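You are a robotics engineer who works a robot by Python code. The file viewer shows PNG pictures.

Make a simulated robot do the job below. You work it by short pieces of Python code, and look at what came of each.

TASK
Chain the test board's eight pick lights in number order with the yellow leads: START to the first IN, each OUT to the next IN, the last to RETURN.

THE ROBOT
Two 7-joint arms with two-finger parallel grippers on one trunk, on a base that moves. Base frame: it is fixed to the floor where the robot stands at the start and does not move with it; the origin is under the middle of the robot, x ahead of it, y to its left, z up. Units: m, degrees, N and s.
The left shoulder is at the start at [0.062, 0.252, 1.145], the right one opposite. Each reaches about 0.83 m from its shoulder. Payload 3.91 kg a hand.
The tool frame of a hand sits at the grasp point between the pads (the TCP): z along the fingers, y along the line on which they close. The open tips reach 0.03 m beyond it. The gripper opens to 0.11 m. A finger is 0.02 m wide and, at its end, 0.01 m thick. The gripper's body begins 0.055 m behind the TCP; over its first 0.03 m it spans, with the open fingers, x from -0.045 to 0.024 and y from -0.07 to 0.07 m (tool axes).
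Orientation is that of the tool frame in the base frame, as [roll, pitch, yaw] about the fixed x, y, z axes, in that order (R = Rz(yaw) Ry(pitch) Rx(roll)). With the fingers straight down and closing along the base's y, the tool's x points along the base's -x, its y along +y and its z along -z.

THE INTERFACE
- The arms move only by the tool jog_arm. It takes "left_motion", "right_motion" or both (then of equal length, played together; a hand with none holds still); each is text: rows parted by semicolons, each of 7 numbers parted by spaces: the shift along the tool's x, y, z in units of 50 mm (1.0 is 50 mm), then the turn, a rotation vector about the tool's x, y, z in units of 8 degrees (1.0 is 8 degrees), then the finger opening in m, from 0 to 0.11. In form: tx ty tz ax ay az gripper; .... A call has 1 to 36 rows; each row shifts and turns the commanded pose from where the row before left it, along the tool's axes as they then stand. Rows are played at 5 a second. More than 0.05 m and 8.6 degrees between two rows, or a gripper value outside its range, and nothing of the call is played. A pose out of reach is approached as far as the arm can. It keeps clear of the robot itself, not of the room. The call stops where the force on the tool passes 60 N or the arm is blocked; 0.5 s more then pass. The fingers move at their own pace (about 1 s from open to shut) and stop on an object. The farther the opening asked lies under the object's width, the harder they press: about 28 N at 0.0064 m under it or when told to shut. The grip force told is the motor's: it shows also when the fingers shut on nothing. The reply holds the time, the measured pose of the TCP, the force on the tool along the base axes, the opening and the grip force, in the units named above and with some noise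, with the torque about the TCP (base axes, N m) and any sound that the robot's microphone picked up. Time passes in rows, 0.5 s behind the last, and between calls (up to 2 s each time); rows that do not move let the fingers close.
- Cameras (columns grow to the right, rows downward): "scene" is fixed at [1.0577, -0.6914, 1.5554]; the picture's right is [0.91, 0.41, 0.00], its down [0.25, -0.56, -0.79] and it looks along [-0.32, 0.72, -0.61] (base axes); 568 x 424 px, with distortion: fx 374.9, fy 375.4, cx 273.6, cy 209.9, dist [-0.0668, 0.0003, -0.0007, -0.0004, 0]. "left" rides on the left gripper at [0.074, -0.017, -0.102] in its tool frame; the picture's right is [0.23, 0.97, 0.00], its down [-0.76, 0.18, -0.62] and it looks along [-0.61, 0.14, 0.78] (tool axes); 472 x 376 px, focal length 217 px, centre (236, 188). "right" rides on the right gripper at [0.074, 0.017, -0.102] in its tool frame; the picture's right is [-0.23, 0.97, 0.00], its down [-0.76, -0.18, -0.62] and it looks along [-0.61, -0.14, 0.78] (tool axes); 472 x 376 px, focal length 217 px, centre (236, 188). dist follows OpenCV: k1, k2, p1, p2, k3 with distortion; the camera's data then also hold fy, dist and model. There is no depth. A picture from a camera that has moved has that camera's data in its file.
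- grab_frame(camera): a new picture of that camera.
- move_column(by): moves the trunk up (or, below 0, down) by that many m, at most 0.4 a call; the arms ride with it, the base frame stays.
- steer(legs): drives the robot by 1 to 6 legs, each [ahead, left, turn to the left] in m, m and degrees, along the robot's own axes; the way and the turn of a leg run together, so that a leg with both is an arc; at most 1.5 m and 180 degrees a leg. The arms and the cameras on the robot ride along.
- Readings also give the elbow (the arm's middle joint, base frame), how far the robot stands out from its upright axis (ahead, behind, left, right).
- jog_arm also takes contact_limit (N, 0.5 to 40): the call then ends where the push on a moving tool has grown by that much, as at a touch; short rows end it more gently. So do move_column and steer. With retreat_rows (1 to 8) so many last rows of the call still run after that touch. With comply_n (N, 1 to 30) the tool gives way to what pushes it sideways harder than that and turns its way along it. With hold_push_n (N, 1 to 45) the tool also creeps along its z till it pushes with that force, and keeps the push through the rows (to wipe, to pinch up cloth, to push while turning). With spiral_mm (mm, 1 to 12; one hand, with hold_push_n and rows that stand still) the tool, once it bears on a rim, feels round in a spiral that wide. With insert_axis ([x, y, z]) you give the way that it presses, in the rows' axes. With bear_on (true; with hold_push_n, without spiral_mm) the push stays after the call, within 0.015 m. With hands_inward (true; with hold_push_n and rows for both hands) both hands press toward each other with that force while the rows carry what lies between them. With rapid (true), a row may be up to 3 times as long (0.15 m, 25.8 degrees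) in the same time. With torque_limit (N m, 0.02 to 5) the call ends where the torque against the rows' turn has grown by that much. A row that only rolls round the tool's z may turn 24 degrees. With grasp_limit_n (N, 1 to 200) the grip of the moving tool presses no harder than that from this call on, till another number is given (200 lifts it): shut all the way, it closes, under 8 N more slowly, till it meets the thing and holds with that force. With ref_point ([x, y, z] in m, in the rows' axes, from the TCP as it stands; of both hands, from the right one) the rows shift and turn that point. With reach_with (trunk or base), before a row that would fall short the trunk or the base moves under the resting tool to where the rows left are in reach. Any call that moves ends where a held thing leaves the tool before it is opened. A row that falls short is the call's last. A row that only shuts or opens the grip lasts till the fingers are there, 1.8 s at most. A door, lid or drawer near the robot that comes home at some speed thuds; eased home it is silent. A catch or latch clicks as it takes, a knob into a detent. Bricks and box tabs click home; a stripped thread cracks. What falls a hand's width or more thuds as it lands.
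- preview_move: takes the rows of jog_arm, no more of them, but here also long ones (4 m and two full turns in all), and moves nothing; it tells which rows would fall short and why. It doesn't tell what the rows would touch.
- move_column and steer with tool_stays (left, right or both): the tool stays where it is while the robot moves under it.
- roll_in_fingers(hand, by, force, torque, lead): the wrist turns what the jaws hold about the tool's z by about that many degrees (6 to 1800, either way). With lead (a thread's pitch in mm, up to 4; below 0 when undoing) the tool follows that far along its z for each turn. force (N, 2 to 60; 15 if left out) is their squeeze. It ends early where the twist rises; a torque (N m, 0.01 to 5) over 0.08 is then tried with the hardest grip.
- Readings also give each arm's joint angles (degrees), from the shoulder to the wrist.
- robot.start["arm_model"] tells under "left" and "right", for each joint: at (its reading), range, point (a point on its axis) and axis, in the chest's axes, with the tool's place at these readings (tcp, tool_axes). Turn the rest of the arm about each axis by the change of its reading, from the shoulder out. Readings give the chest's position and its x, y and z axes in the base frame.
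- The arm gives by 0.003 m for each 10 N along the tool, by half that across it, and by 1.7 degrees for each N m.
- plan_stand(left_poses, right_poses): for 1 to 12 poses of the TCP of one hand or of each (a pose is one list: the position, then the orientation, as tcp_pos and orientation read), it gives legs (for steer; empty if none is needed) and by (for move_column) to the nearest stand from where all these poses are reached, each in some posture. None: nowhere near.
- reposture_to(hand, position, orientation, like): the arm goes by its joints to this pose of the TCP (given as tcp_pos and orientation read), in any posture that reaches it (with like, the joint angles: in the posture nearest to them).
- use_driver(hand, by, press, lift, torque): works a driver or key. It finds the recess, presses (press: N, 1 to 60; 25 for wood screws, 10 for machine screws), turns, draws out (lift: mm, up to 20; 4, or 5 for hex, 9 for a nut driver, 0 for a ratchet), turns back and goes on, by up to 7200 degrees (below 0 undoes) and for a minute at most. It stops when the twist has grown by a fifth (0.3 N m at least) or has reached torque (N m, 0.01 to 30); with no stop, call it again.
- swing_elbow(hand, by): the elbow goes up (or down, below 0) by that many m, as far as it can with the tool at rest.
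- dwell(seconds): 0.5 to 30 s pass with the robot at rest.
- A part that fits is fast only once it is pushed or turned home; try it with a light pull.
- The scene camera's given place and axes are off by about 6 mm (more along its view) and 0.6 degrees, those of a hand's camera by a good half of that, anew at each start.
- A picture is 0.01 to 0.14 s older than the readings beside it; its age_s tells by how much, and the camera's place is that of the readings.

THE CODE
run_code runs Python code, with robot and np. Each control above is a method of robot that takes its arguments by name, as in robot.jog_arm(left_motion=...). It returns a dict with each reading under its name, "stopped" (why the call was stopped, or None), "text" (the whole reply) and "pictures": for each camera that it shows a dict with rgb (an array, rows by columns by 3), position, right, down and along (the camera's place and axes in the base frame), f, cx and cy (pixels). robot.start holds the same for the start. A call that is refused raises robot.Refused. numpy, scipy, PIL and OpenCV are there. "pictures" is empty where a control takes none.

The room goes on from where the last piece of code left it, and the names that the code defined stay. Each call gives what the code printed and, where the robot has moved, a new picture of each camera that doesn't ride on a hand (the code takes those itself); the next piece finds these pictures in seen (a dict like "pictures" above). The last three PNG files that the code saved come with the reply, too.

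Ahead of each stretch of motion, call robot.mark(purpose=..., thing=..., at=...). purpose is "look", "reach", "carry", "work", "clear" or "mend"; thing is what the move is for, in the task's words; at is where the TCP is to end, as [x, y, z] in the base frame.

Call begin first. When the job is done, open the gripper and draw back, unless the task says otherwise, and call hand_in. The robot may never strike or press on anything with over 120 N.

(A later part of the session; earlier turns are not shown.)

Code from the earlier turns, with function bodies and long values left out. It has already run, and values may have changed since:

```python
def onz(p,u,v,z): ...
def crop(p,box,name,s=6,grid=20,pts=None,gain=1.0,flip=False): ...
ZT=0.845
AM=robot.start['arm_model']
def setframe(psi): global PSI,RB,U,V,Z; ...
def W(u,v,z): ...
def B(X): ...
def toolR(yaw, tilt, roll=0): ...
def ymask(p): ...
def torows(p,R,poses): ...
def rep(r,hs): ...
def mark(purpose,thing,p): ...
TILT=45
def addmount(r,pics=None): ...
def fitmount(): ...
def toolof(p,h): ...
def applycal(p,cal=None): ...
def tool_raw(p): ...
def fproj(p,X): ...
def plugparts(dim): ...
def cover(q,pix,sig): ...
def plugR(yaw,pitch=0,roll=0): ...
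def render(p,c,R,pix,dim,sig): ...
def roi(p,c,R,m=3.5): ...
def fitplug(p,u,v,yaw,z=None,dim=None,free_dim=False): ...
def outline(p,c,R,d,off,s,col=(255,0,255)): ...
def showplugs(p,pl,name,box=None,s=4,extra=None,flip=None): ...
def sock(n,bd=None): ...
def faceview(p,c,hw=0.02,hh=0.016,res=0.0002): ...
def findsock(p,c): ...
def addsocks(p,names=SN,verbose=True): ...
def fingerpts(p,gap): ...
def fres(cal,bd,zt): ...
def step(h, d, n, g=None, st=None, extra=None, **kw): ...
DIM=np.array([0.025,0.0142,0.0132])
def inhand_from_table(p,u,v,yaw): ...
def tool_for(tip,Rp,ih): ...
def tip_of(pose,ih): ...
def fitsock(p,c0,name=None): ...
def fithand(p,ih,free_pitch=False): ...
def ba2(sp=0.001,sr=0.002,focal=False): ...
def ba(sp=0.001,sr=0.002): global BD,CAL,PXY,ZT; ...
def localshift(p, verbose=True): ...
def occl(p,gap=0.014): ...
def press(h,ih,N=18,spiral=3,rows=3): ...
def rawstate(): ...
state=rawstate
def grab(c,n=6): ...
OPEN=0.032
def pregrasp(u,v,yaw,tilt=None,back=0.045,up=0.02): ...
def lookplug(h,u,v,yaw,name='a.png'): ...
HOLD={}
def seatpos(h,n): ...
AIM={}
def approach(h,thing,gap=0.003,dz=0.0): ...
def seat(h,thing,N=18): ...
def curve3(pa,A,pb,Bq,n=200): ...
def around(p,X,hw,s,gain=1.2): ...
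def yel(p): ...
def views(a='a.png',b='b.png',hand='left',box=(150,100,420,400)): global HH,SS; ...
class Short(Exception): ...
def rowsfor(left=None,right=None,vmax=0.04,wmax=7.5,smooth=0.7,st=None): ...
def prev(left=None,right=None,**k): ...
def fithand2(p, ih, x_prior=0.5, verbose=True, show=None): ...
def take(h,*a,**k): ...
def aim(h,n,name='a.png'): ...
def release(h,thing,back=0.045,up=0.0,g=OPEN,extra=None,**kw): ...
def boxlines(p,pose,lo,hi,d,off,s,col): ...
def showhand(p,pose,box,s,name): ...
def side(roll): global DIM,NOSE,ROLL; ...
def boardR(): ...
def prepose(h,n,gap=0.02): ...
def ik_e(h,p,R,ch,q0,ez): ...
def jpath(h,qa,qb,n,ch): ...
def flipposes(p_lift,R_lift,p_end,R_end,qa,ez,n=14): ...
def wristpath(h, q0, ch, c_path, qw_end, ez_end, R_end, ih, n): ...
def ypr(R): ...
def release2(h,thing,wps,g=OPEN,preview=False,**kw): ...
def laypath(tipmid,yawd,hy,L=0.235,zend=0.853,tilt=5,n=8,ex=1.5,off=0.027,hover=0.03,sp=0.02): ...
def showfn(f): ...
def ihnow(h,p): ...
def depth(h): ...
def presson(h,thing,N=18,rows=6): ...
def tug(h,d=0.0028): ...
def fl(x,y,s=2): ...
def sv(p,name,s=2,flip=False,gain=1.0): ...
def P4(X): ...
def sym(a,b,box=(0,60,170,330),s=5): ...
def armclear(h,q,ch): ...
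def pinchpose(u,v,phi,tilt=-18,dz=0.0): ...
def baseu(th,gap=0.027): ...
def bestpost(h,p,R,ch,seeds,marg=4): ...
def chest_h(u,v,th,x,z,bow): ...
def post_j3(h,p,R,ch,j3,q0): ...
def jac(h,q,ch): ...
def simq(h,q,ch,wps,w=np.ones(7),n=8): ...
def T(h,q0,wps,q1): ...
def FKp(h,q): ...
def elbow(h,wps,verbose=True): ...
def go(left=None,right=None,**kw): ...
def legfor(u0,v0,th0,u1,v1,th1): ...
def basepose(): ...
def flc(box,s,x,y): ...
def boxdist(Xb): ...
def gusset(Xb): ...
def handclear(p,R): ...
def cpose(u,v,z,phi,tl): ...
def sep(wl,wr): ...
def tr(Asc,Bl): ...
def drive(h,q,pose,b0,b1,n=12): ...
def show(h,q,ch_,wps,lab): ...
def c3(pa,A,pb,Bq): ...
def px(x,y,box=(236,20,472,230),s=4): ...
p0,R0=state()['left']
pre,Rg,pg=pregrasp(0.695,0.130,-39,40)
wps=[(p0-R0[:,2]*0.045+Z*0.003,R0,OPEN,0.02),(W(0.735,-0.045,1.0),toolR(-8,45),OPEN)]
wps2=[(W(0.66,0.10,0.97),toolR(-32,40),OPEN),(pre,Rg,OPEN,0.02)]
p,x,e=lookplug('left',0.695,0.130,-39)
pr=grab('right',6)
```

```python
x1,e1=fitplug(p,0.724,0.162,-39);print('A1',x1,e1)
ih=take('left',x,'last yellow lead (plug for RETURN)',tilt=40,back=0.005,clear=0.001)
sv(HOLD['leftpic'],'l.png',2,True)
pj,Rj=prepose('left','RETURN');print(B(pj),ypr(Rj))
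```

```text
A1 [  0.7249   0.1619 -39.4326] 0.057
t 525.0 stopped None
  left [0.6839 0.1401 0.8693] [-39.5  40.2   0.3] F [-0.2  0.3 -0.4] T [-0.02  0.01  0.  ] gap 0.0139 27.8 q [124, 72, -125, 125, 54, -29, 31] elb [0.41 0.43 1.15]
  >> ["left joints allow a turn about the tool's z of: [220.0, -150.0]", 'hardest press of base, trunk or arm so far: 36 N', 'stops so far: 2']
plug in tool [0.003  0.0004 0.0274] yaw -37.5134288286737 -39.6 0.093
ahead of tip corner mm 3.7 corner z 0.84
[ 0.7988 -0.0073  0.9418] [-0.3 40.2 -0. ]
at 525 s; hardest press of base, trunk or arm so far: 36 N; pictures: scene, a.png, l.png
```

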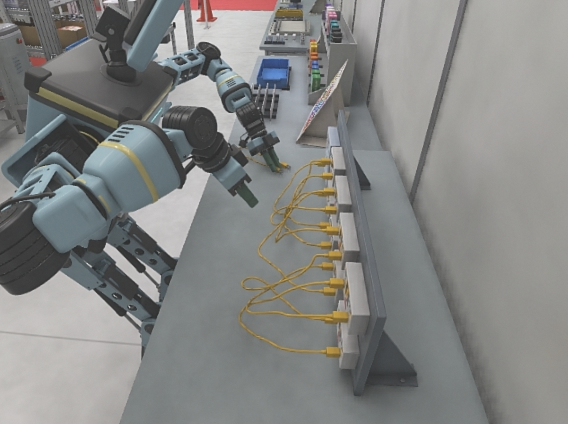

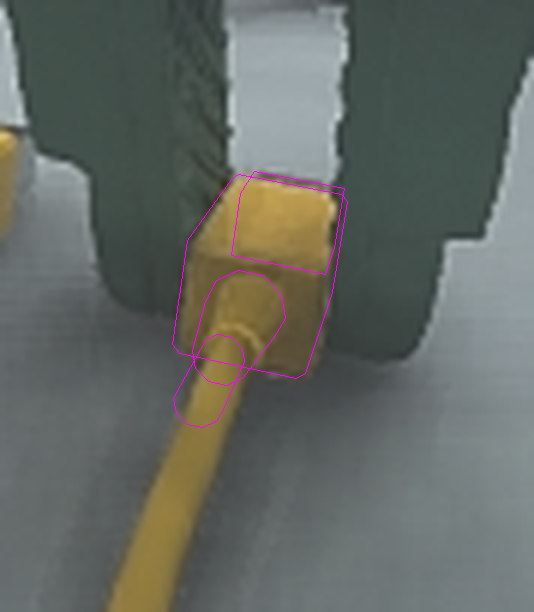

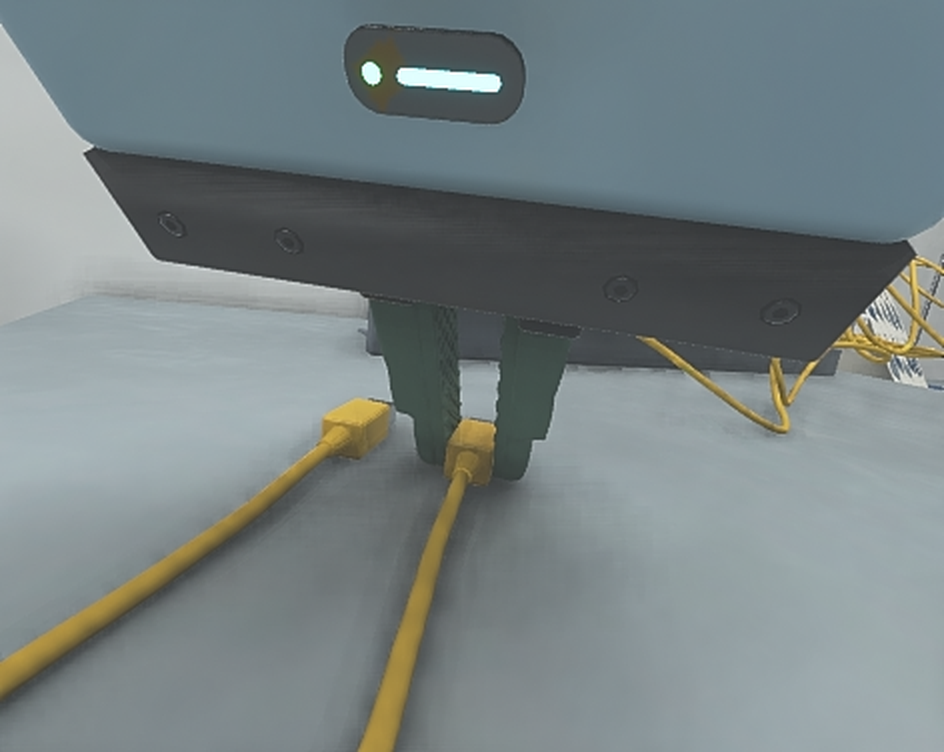

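```python
wl=[(W(0.672,0.122,0.89),toolR(-42,40),0.0,0.015),(W(0.655,0.05,0.912),toolR(-42,40),0.0,0.025),(W(0.675,0.003,0.935),toolR(-22,40),0.0,0.025),(W(0.715,-0.005,0.945),toolR(-8,40),0.0,0.025)]
elbow('left',wl);print(prev(wl))
mark('carry','last yellow lead to RETURN',seatpos('left','RETURN'))
r=go(left=wl)
pr=grab('right',6);crop(pr,(236,20,472,230),'r.png',4,flip=True)
ps=grab('scene',6);crop(ps,(215,110,365,260),'c.png',7)
pl=grab('left',4);sv(pl,'l.png',2,True)
```

```text
forecast left lowest elbow over bench 1.15 end q [120, 39, -106, 127, 44, -74, 90] elbow [0.55 0.31 1.16]
(13, 'every row is in reach')
t 528.2 stopped None
  left [ 0.7162 -0.0052  0.9456] [-8.1 39.8 -0.2] F [0.2 0.7 0.3] T [-0.01  0.01 -0.02] gap 0.0139 27.9 q [119, 40, -104, 127, 43, -75, 90] elb [0.56 0.31 1.16]
  >> ["left joints allow a turn about the tool's z of: [290.0, -170.0]", 'hardest press of base, trunk or arm so far: 36 N', 'stops so far: 2']
at 528 s; hardest press of base, trunk or arm so far: 36 N; pictures: scene, r.png, c.png, l.png
```

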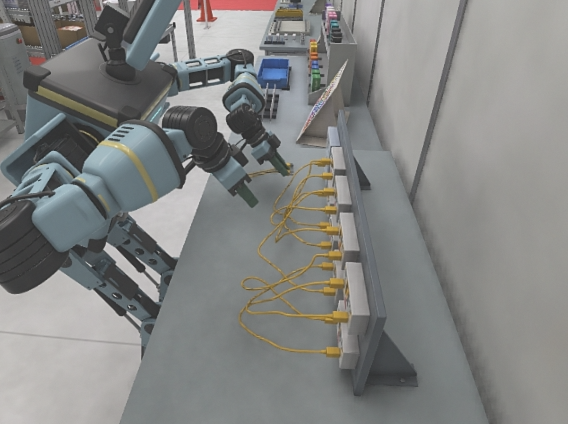

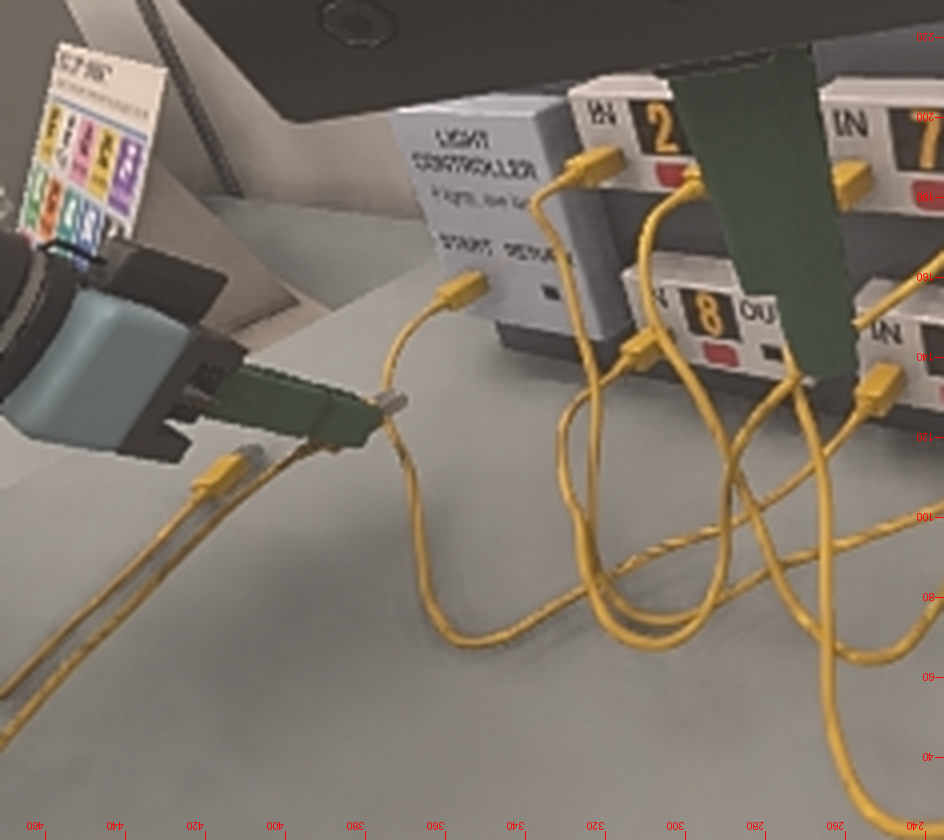

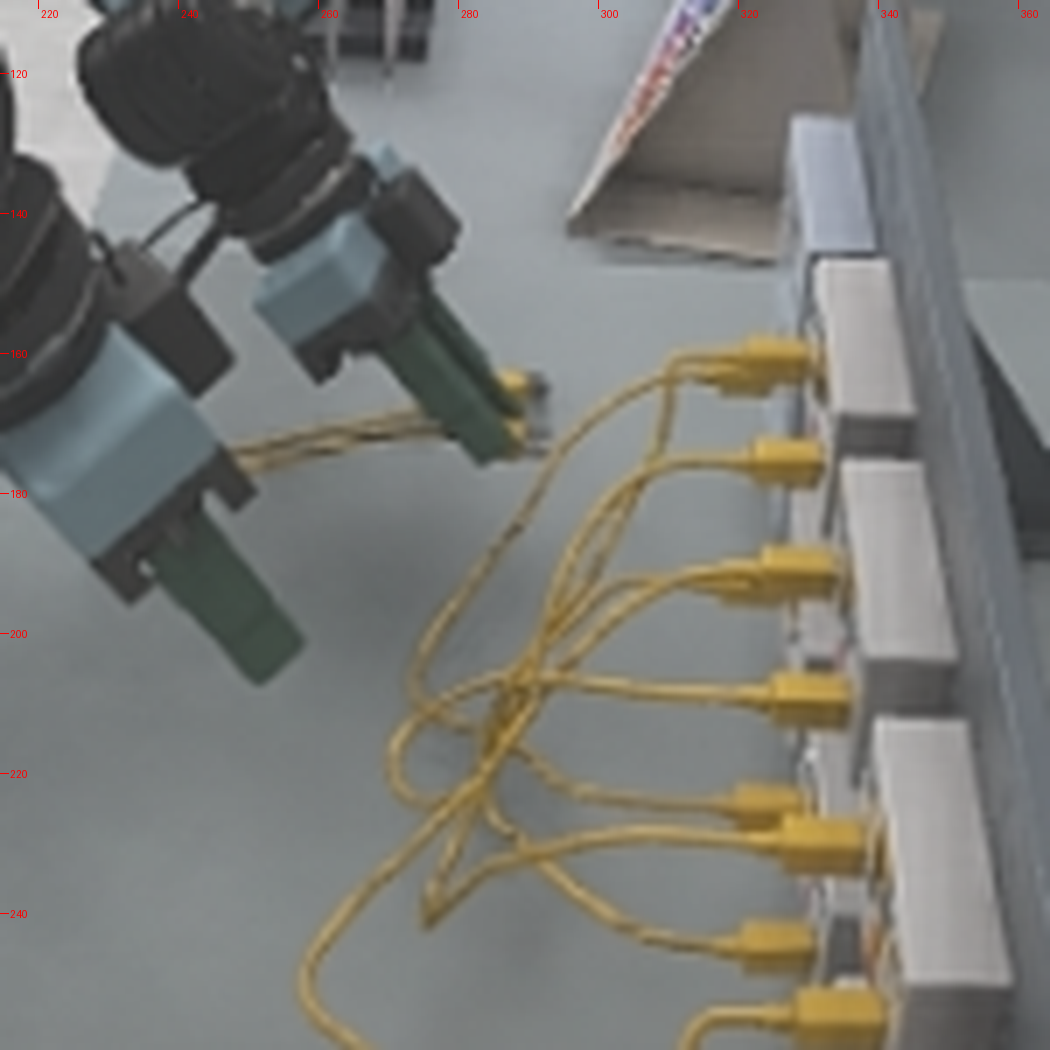

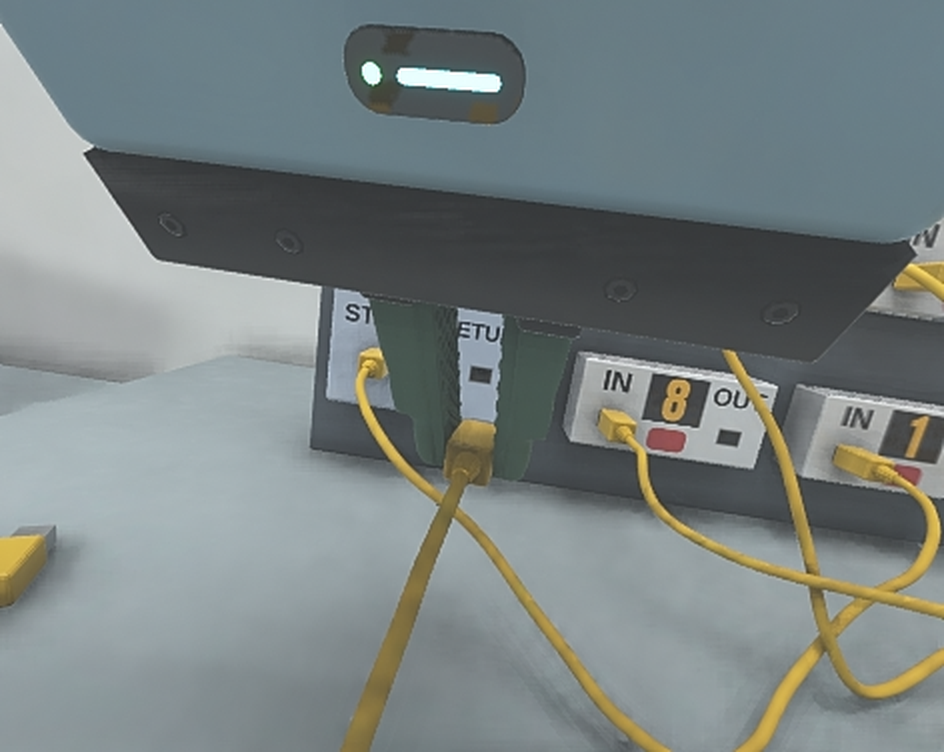

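```python
pj,Rj=prepose('left','RETURN'); pj=pj-Z*0.002
wl=[(W(0.765,-0.007,0.945),Rj,0.0,0.02),(pj,Rj,0.0,0.012)]
r=go(left=wl)
p=aim('left','RETURN','a.png');print(AIM['leftok'])
sv(p,'l.png',2,True)
pr=grab('right',6);crop(pr,(236,20,472,230),'r.png',4,flip=True)
```

```text
t 530.1 stopped None
  left [ 0.7991 -0.006   0.9395] [-0.3 40.5  0. ] F [1.  0.5 0.1] T [0.02 0.02 0.02] gap 0.0139 27.3 q [119, 33, -104, 109, 46, -71, 88] elb [0.58 0.28 1.15]
  >> ["left joints allow a turn about the tool's z of: [290.0, -160.0]", 'hardest press of base, trunk or arm so far: 36 N', 'stops so far: 2']
in hand: table [ 0.   -0.42  0.02 -0.31] now [-0.01 -0.34 -0.42 -1.01]
socket shift v,z mm [-0.05  0.59] sd [0.06 0.07] rms 0.054 hi/lo 140 53
tip - socket [-0.0191  0.0018 -0.0047] socket - model [-0.  -0.   0.6]
True
at 530 s; hardest press of base, trunk or arm so far: 36 N; pictures: scene, a.png, l.png, r.png
```

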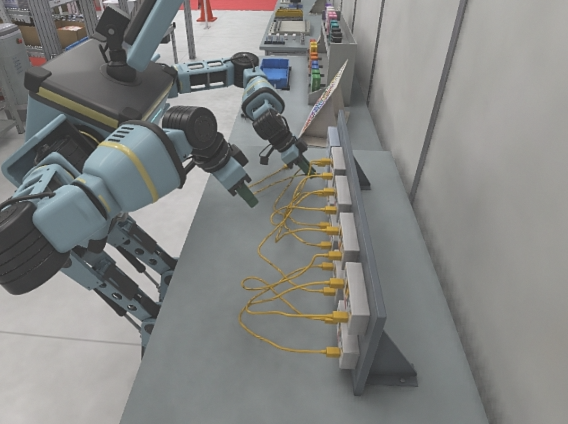

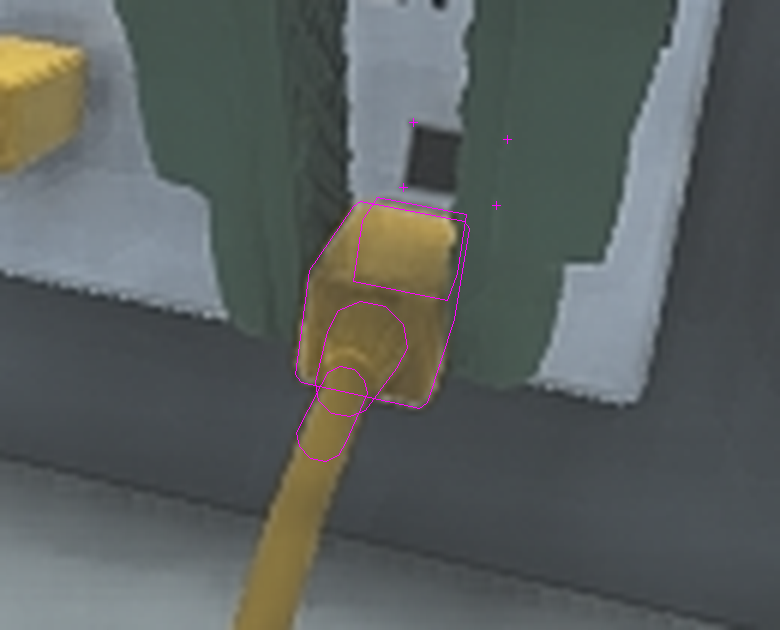

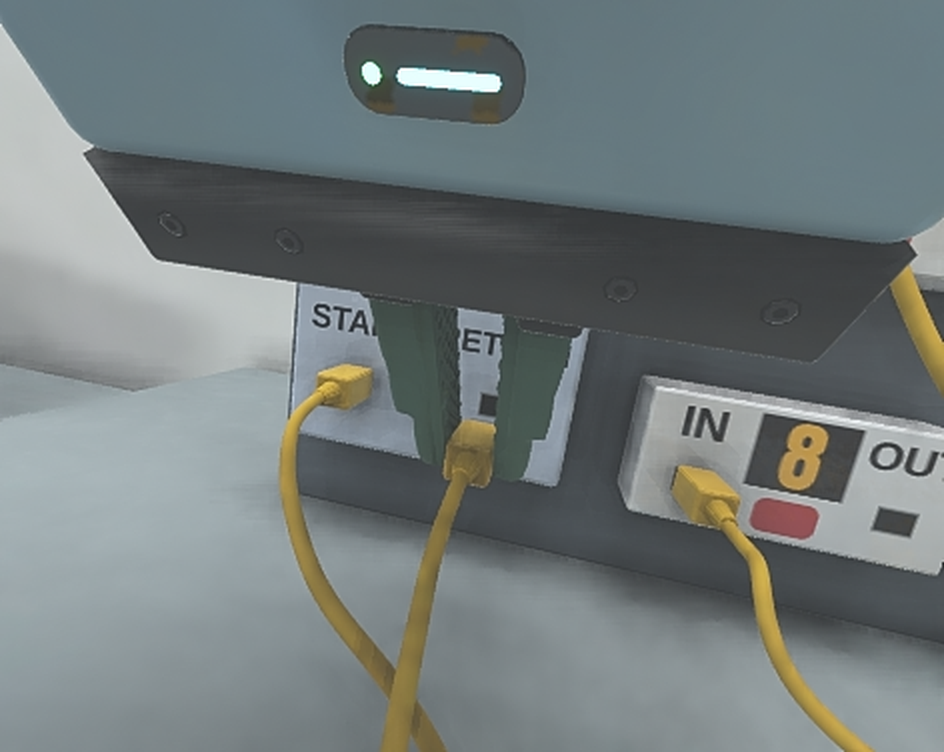

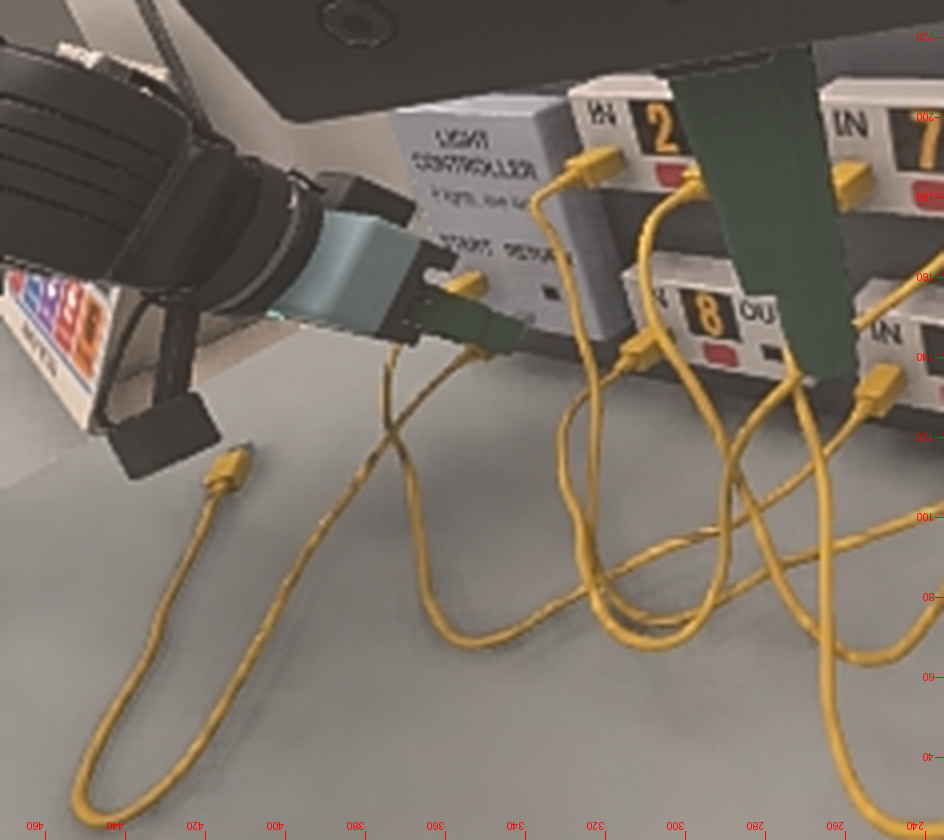

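```python
e=approach('left','last yellow lead into RETURN')
if np.hypot(e[1],e[2])<0.002:
    ok=seat('left','last yellow lead into RETURN');print('ok',ok)
p=grab('left',4);sv(p,'l.png',2,True)
pr=grab('right',8);crop(pr,(236,20,472,230),'r.png',4,flip=True)
ps=grab('scene',8);crop(ps,(240,130,340,220),'c.png',10)
```

```text
t 531.2 stopped None
  left [ 0.8161 -0.0094  0.9445] [-0.2 39.4  0. ] F [-0.3  0.2 -0.7] T [-0.04 -0.   -0.04] gap 0.0139 28.5 q [119, 32, -103, 104, 49, -70, 84] elb [0.58 0.27 1.15]
  >> ["left joints allow a turn about the tool's z of: [280.0, -160.0]", 'hardest press of base, trunk or arm so far: 36 N', 'stops so far: 2']
tip - socket [-0.0034 -0.0006 -0.0006]
t 534.9 stopped stopped in row 3 (left hand): it sank and bears again, or is held from two sides; the commanded pose is now the measured one
  left [ 0.8309 -0.008   0.9461] [-0.2 37.3  0.3] F [-2.7 -1.4  1.4] T [ 0.05 -0.02  0.03] gap 0.0139 28.3 q [119, 30, -102, 100, 53, -69, 80] elb [0.58 0.26 1.15]
  >> ["left joints allow a turn about the tool's z of: [270.0, -160.0]", 'the left tool went since the first touch: [0.0092, 0.0035, 0.0013]', 'heard: snap', 'hardest press of base, trunk or arm so far: 36 N', 'stops so far: 2', 'stopped in row 3 (left hand): it sank and bears again, or is held from two sides; the commanded pose is now the measured one']
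seated tip - socket [ 0.0106  0.0005 -0.0003]
t 535.9 stopped None
  left [ 0.8307 -0.008   0.9458] [-0.2 37.7  0.3] F [ 5.1 -0.1  2. ] T [ 0.01 -0.18 -0.01] gap 0.0139 28.1 q [119, 30, -102, 100, 52, -69, 80] elb [0.58 0.26 1.15]
  >> ["left joints allow a turn about the tool's z of: [270.0, -160.0]", 'hardest press of base, trunk or arm so far: 36 N', 'stops so far: 2']
after pull [ 0.0109  0.0007 -0.0005]
ok True
at 536 s; hardest press of base, trunk or arm so far: 36 N; pictures: scene, l.png, r.png, c.png
```

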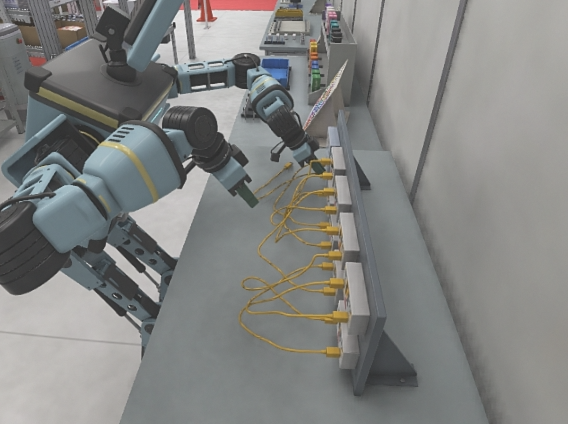

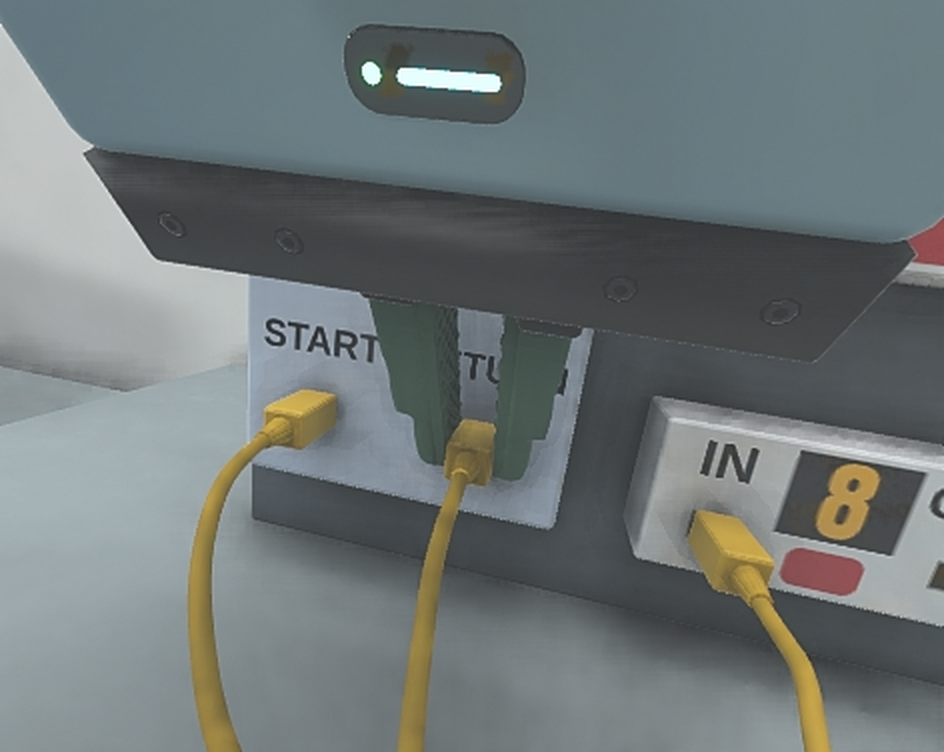

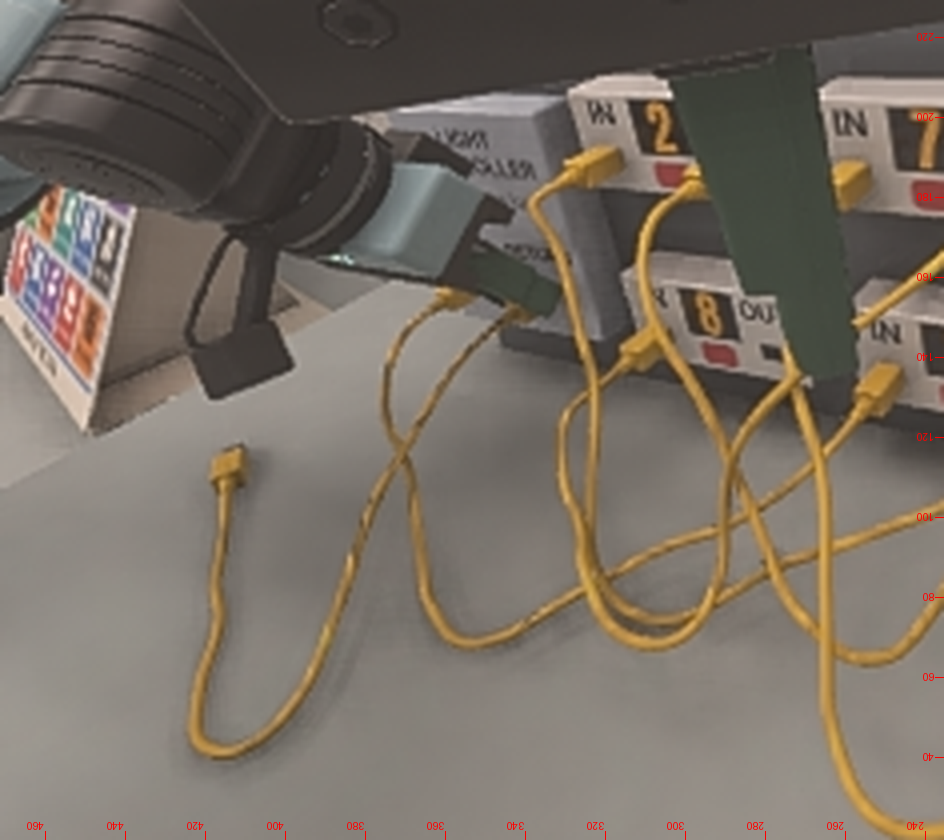

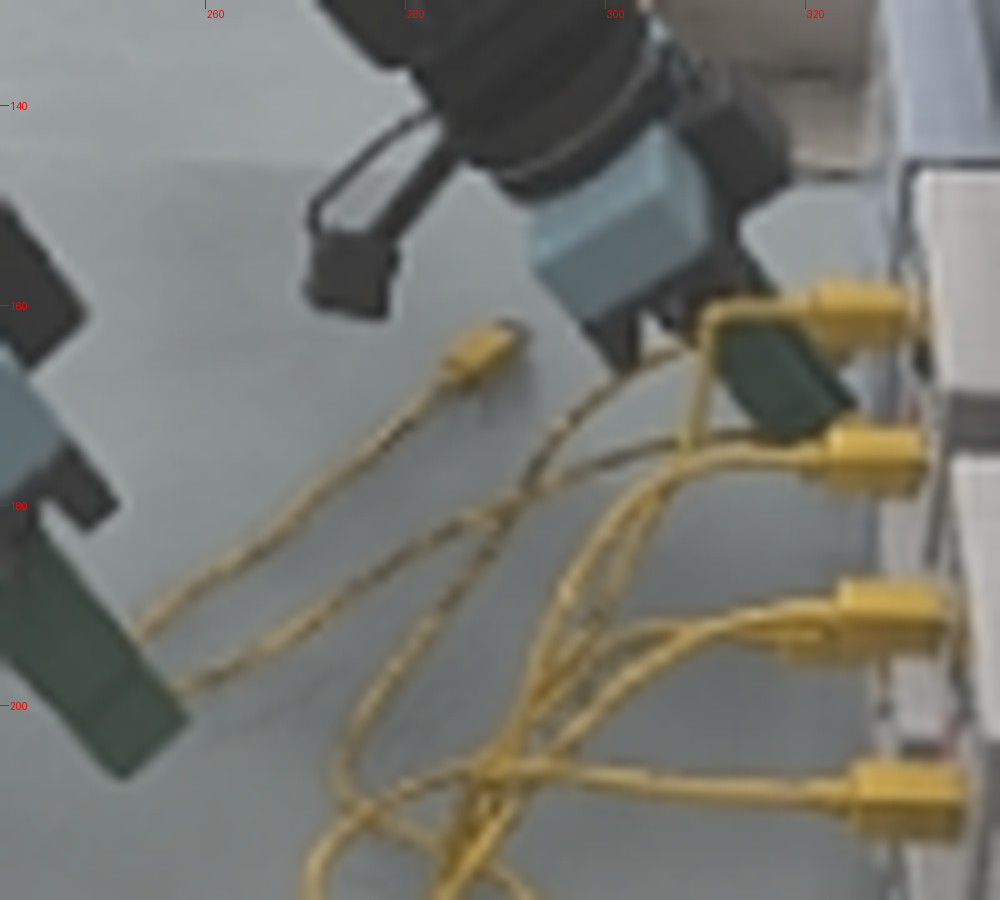

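```python
print('body',B(onz(pr,*px(227,468),ZT+0.007)),'cable',[B(onz(pr,*px(*q),ZT+0.002)).round(3).tolist() for q in [(224,500),(218,570),(216,620),(200,690),(197,740),(230,752),(290,715),(330,630)]])
print('scene',B(onz(ps,240+480/10-0.5,130+355/10-0.5,ZT+0.007)),B(onz(ps,240+400/10-0.5,130+425/10-0.5,ZT+0.002)),B(onz(ps,240+280/10-0.5,130+525/10-0.5,ZT+0.002)))
x1,e1=fitplug(pr,0.738,0.165,47);print(x1,e1)
showplugs(pr,[(W(x1[0],x1[1],ZT+DIM[2]/2),plugR(x1[2]))],'a.png',s=10)
pre,Rg,pg=pregrasp(0.737,0.163,47,50)
p0,R0=state()['left']
wps=[(p0-R0[:,2]*0.04+Z*0.008,R0,OPEN,0.02),(W(0.74,0.05,1.0),toolR(15,43),OPEN),(W(0.69,0.105,0.96),toolR(40,48),OPEN),(pre,Rg,OPEN,0.02)]
print(B(pre));elbow('left',wps+[(pg,Rg,0)]);release2('left','x',wps+[(pg,Rg,OPEN)],preview=True)
```

```text
body [0.7362 0.1636 0.8469] cable [[0.721, 0.141, 0.842], [0.687, 0.081, 0.842], [0.667, 0.044, 0.842], [0.642, 0.007, 0.842], [0.627, -0.02, 0.842], [0.629, -0.041, 0.842], [0.649, -0.049, 0.842], [0.683, -0.021, 0.842]]
scene [0.7379 0.1591 0.8469] [0.7107 0.1173 0.8419] [0.6726 0.0501 0.8419]
[ 0.7352  0.1591 58.394 ] 0.141
[0.6981 0.1213 0.9167]
  forecast left lowest elbow over bench 1.11 end q [111, 40, -113, 117, 36, -102, 131] elbow [0.55 0.32 1.11]
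16 every row is in reach
at 536 s; hardest press of base, trunk or arm so far: 36 N; pictures: scene, a.png
```

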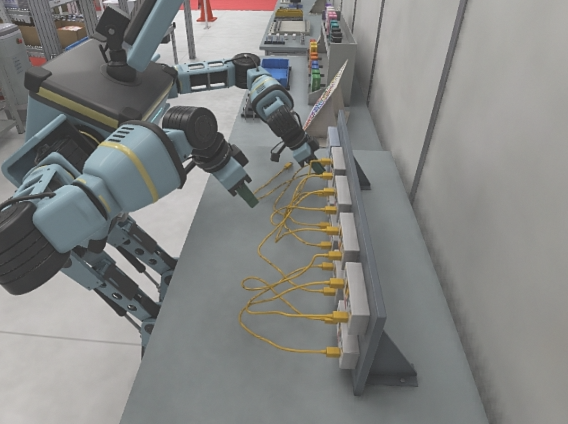

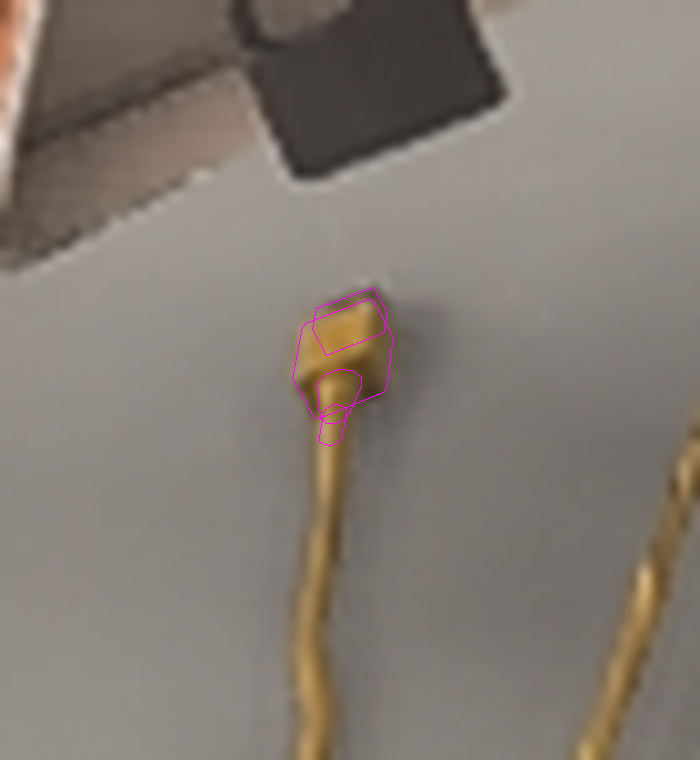

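```python
print(np.array(AM['left']['range']).round())
for tl in (50,46):
    pre,Rg,pg=pregrasp(0.736,0.160,58,tl)
    wps=[(p0-R0[:,2]*0.04+Z*0.008,R0,OPEN,0.02),(W(0.745,0.05,1.0),toolR(18,42),OPEN),(W(0.70,0.10,0.96),toolR(48,tl-2),OPEN),(pre,Rg,OPEN,0.02)]
    print(B(pre));elbow('left',wps);elbow('left',wps+[(pg,Rg,0)]);release2('left','x',wps+[(pg,Rg,OPEN)],preview=True)
```

```text
[[ -66.  170.]
 [ -23.  147.]
 [-147.  147.]
 [   2.  144.]
 [-164.  164.]
 [-115.  115.]
 [-172.  172.]]
[0.7058 0.1116 0.9167]
  forecast left lowest elbow over bench 1.14 end q [117, 32, -111, 116, 52, -112, 143] elbow [0.58 0.27 1.14]
  forecast left lowest elbow over bench 1.12 end q [114, 34, -115, 111, 46, -105, 141] elbow [0.57 0.29 1.12]
16 every row is in reach
[0.7079 0.1151 0.9202]
  forecast left lowest elbow over bench 1.13 end q [114, 35, -105, 117, 52, -112, 139] elbow [0.57 0.29 1.13]
  forecast left lowest elbow over bench 1.11 end q [111, 37, -109, 111, 46, -105, 137] elbow [0.56 0.3  1.11]
16 every row is in reach
at 536 s; hardest press of base, trunk or arm so far: 36 N; pictures: scene
```

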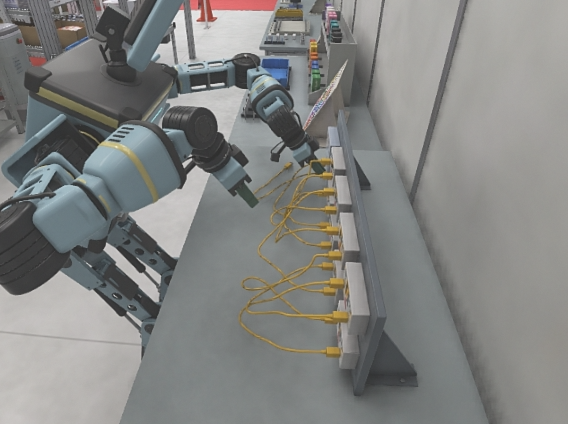

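```python
pre,Rg,pg=pregrasp(0.736,0.160,57,50,back=0.04,up=0.018)
wps=[(p0-R0[:,2]*0.04+Z*0.008,R0,OPEN,0.02),(W(0.75,0.05,0.995),toolR(16,42),OPEN),(W(0.708,0.105,0.95),toolR(46,48),OPEN),(pre,Rg,OPEN,0.02)]
elbow('left',wps)
r=release2('left','yellow lead in RETURN, on to its free plug',wps)
p,x,e=lookplug('left',0.736,0.160,58)
sv(p,'l.png',2,True)
pr=grab('right',6);crop(pr,(236,20,472,230),'r.png',4,flip=True)
```

```text
forecast left lowest elbow over bench 1.13 end q [115, 33, -110, 117, 50, -112, 141] elbow [0.57 0.28 1.13]
t 539.8 stopped None
  left [0.7051 0.1136 0.9125] [57.1 50.   0.3] F [ 0.1 -0.3  0.5] T [-0.01  0.01  0.01] gap 0.032 0.0 q [120, 31, -116, 117, 54, -108, 144] elb [0.58 0.27 1.16]
  >> ["left joints allow a turn about the tool's z of: [330.0, -30.0]", 'hardest press of base, trunk or arm so far: 36 N', 'stops so far: 2']
plug [ 0.7373  0.1616 57.2455] rms 0.073 shift mm [1.3 1.6]
at 540 s; hardest press of base, trunk or arm so far: 36 N; pictures: scene, a.png, l.png, r.png
```

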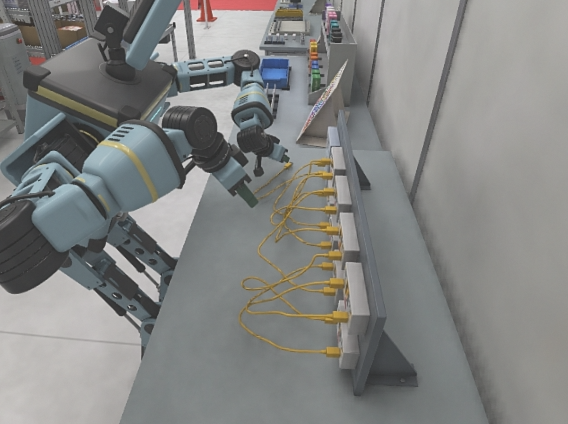

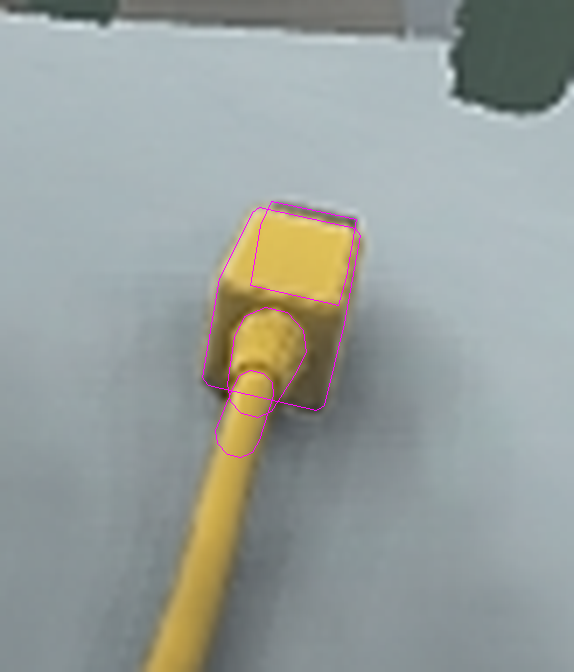

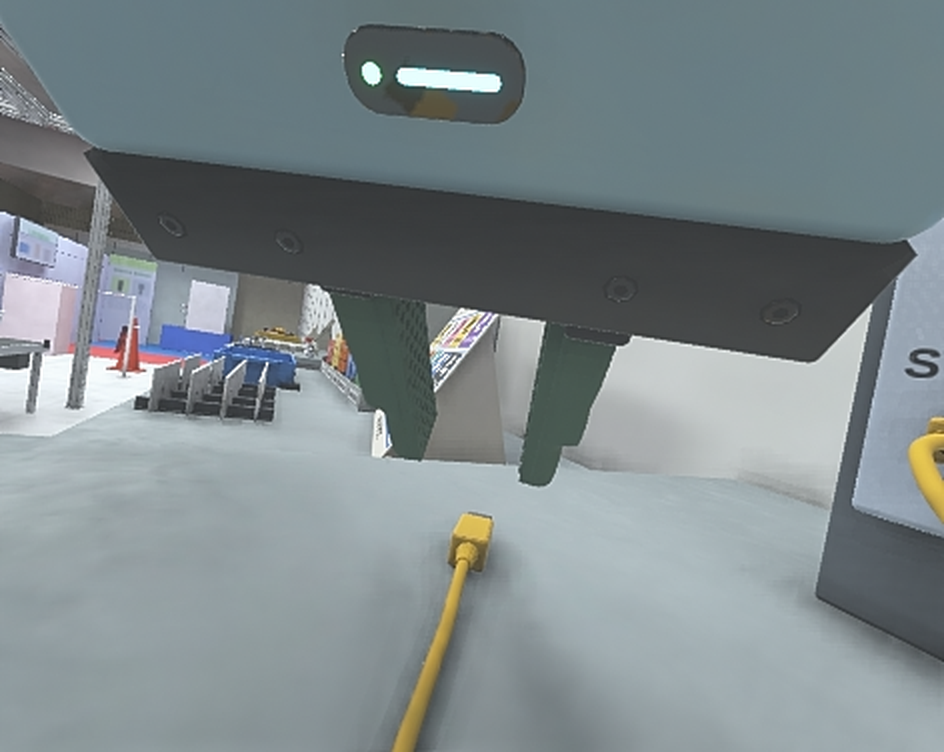

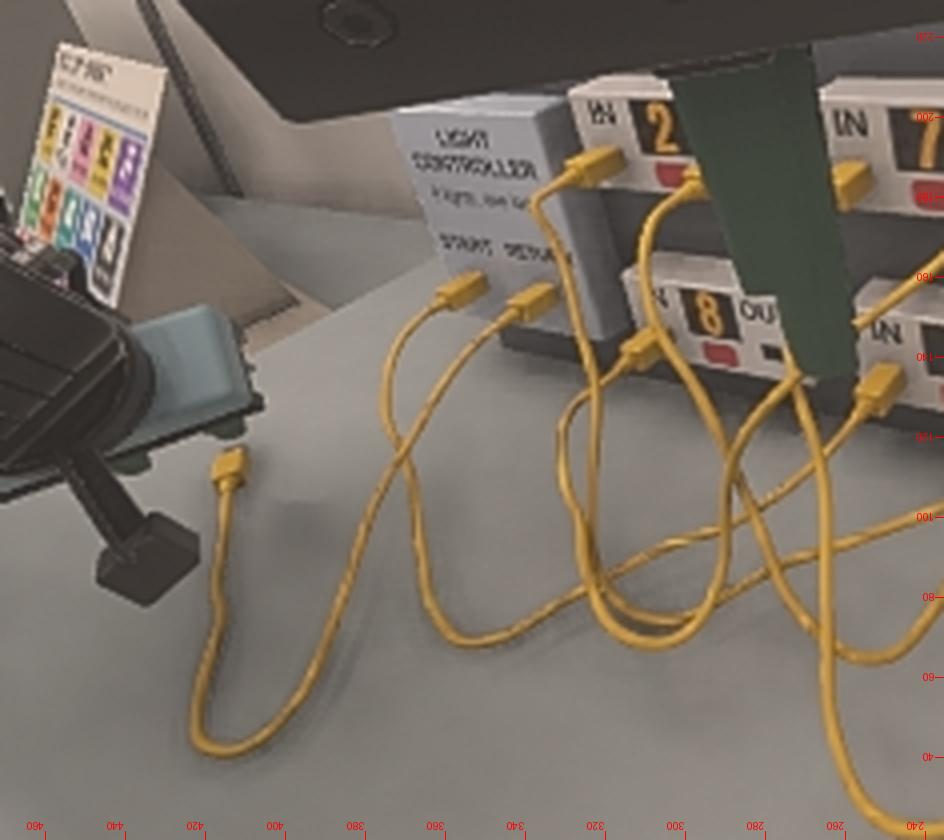

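```python
ih=take('left',x,'last yellow lead (plug for OUT of light 8)',tilt=50,back=0.0045,clear=0.001)
sv(HOLD['leftpic'],'l.png',2,True)
pj,Rj=prepose('left','L1out');print(B(pj),ypr(Rj))
pr=grab('right',8);ps=grab('scene',8)
crop(pr,(250,40,370,200),'r.png',7,flip=True)
crop(ps,(255,150,345,250),'c.png',10)
```

```text
t 541.7 stopped None
  left [0.726  0.145  0.8677] [57.1 49.9  0.5] F [-0.1 -0.5 -0.2] T [-0.04 -0.04  0.02] gap 0.0141 28.6 q [117, 33, -120, 111, 48, -101, 142] elb [0.57 0.28 1.14]
  >> ["left joints allow a turn about the tool's z of: [320.0, -40.0]", 'hardest press of base, trunk or arm so far: 36 N', 'stops so far: 2']
plug in tool [0.0044 0.0006 0.0284] yaw 57.71863293457071 57.1 0.127
ahead of tip corner mm 2.4 corner z 0.8412
[ 0.7946 -0.1682  0.9248] [-0.3 49.9  0. ]
at 542 s; hardest press of base, trunk or arm so far: 36 N; pictures: scene, l.png, r.png, c.png
```

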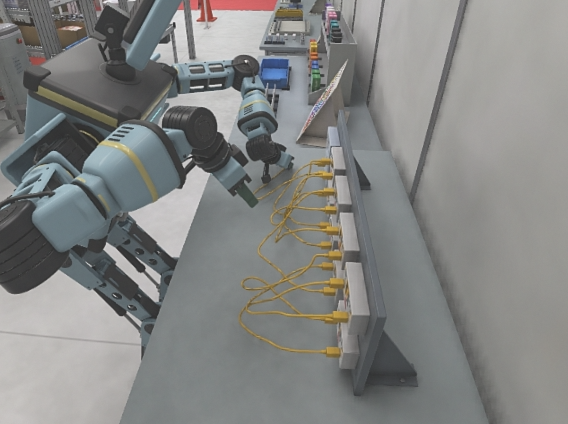

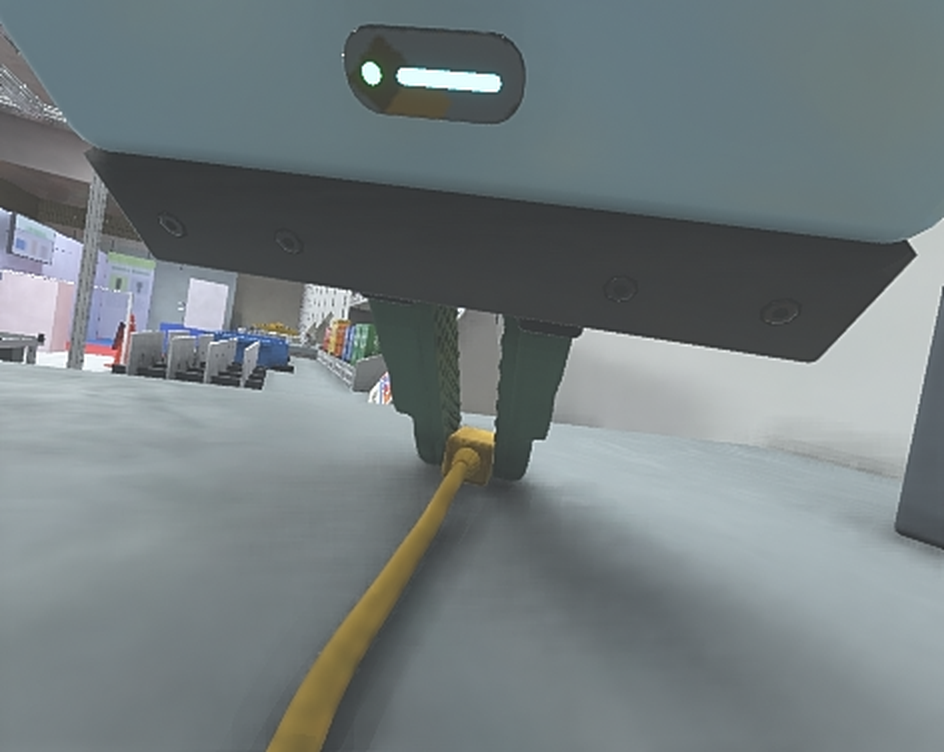

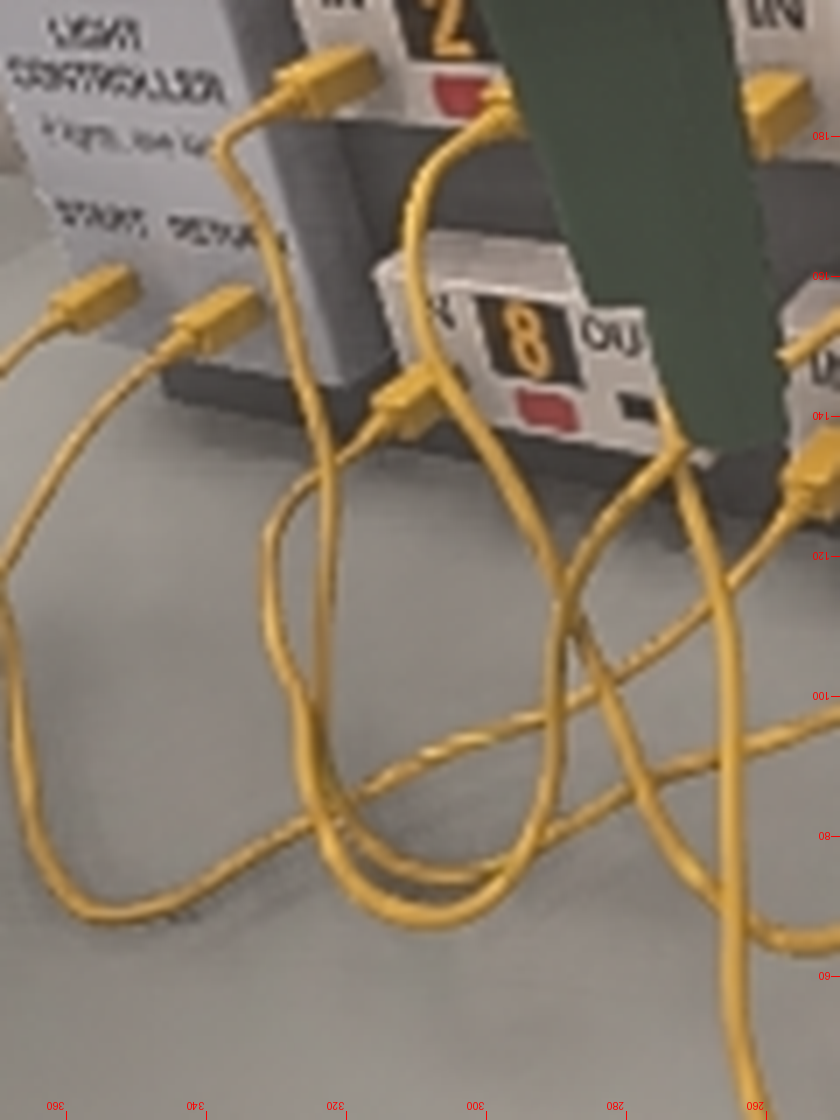

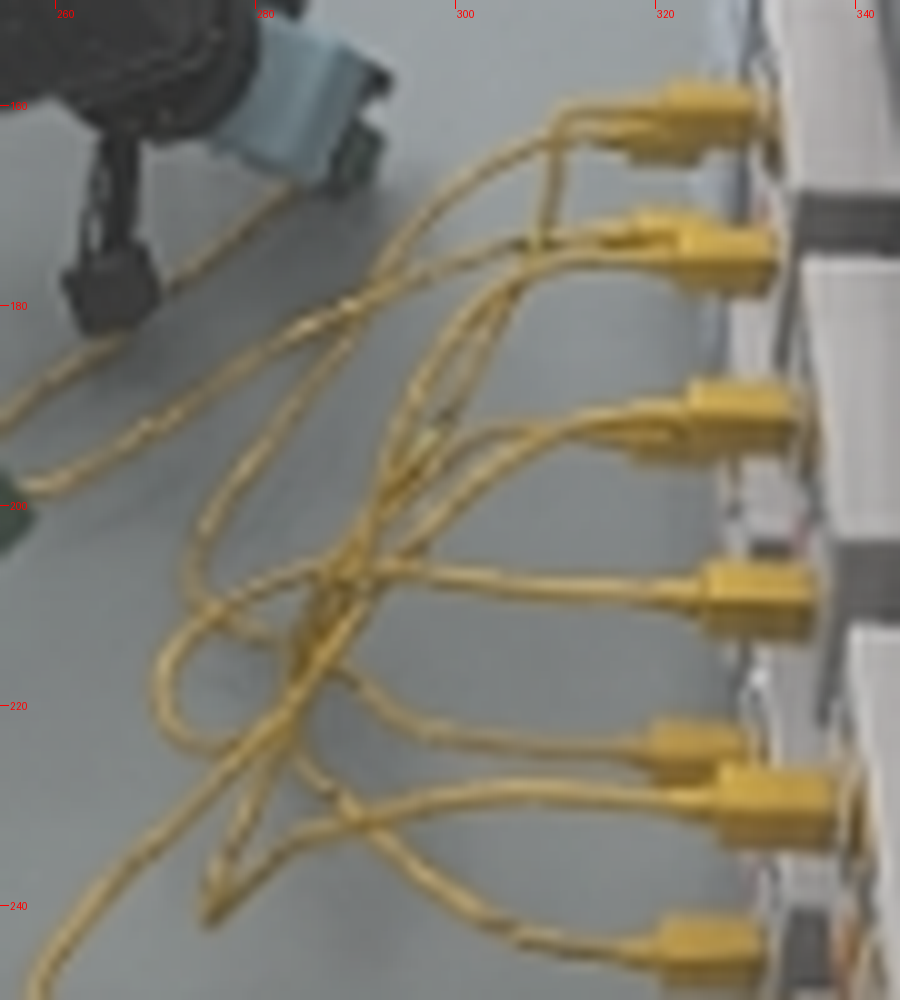

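```python
wl=[(W(0.72,0.135,0.895),toolR(54,49),0.0,0.015),(W(0.705,0.07,0.96),toolR(35,47),0.0,0.03),(W(0.70,-0.03,1.005),toolR(12,47),0.0,0.03),(W(0.705,-0.125,1.01),toolR(0,49),0.0,0.03)]
elbow('left',wl);print(prev(wl))
mark('carry','last yellow lead to OUT of light 8',seatpos('left','L1out'))
r=go(left=wl)
pl=grab('left',6);pr=grab('right',6);ps=grab('scene',6)
sv(pl,'l.png',2,True);sv(pr,'r.png',2,True);crop(ps,(225,130,345,260),'c.png',8)
```

```text
forecast left lowest elbow over bench 1.15 end q [131, 13, -107, 119, 50, -87, 112] elbow [0.6  0.17 1.23]
(15, 'every row is in reach')
t 545.2 stopped None
  left [ 0.7043 -0.1243  1.0087] [-0.1 49.4  0. ] F [-0.1  0.  -0.1] T [ 0.03 -0.01  0.  ] gap 0.014 28.1 q [131, 13, -107, 119, 50, -87, 113] elb [0.6  0.17 1.23]
  >> ["left joints allow a turn about the tool's z of: [200.0, -100.0]", 'hardest press of base, trunk or arm so far: 36 N', 'stops so far: 2']
at 545 s; hardest press of base, trunk or arm so far: 36 N; pictures: scene, l.png, r.png, c.png
```

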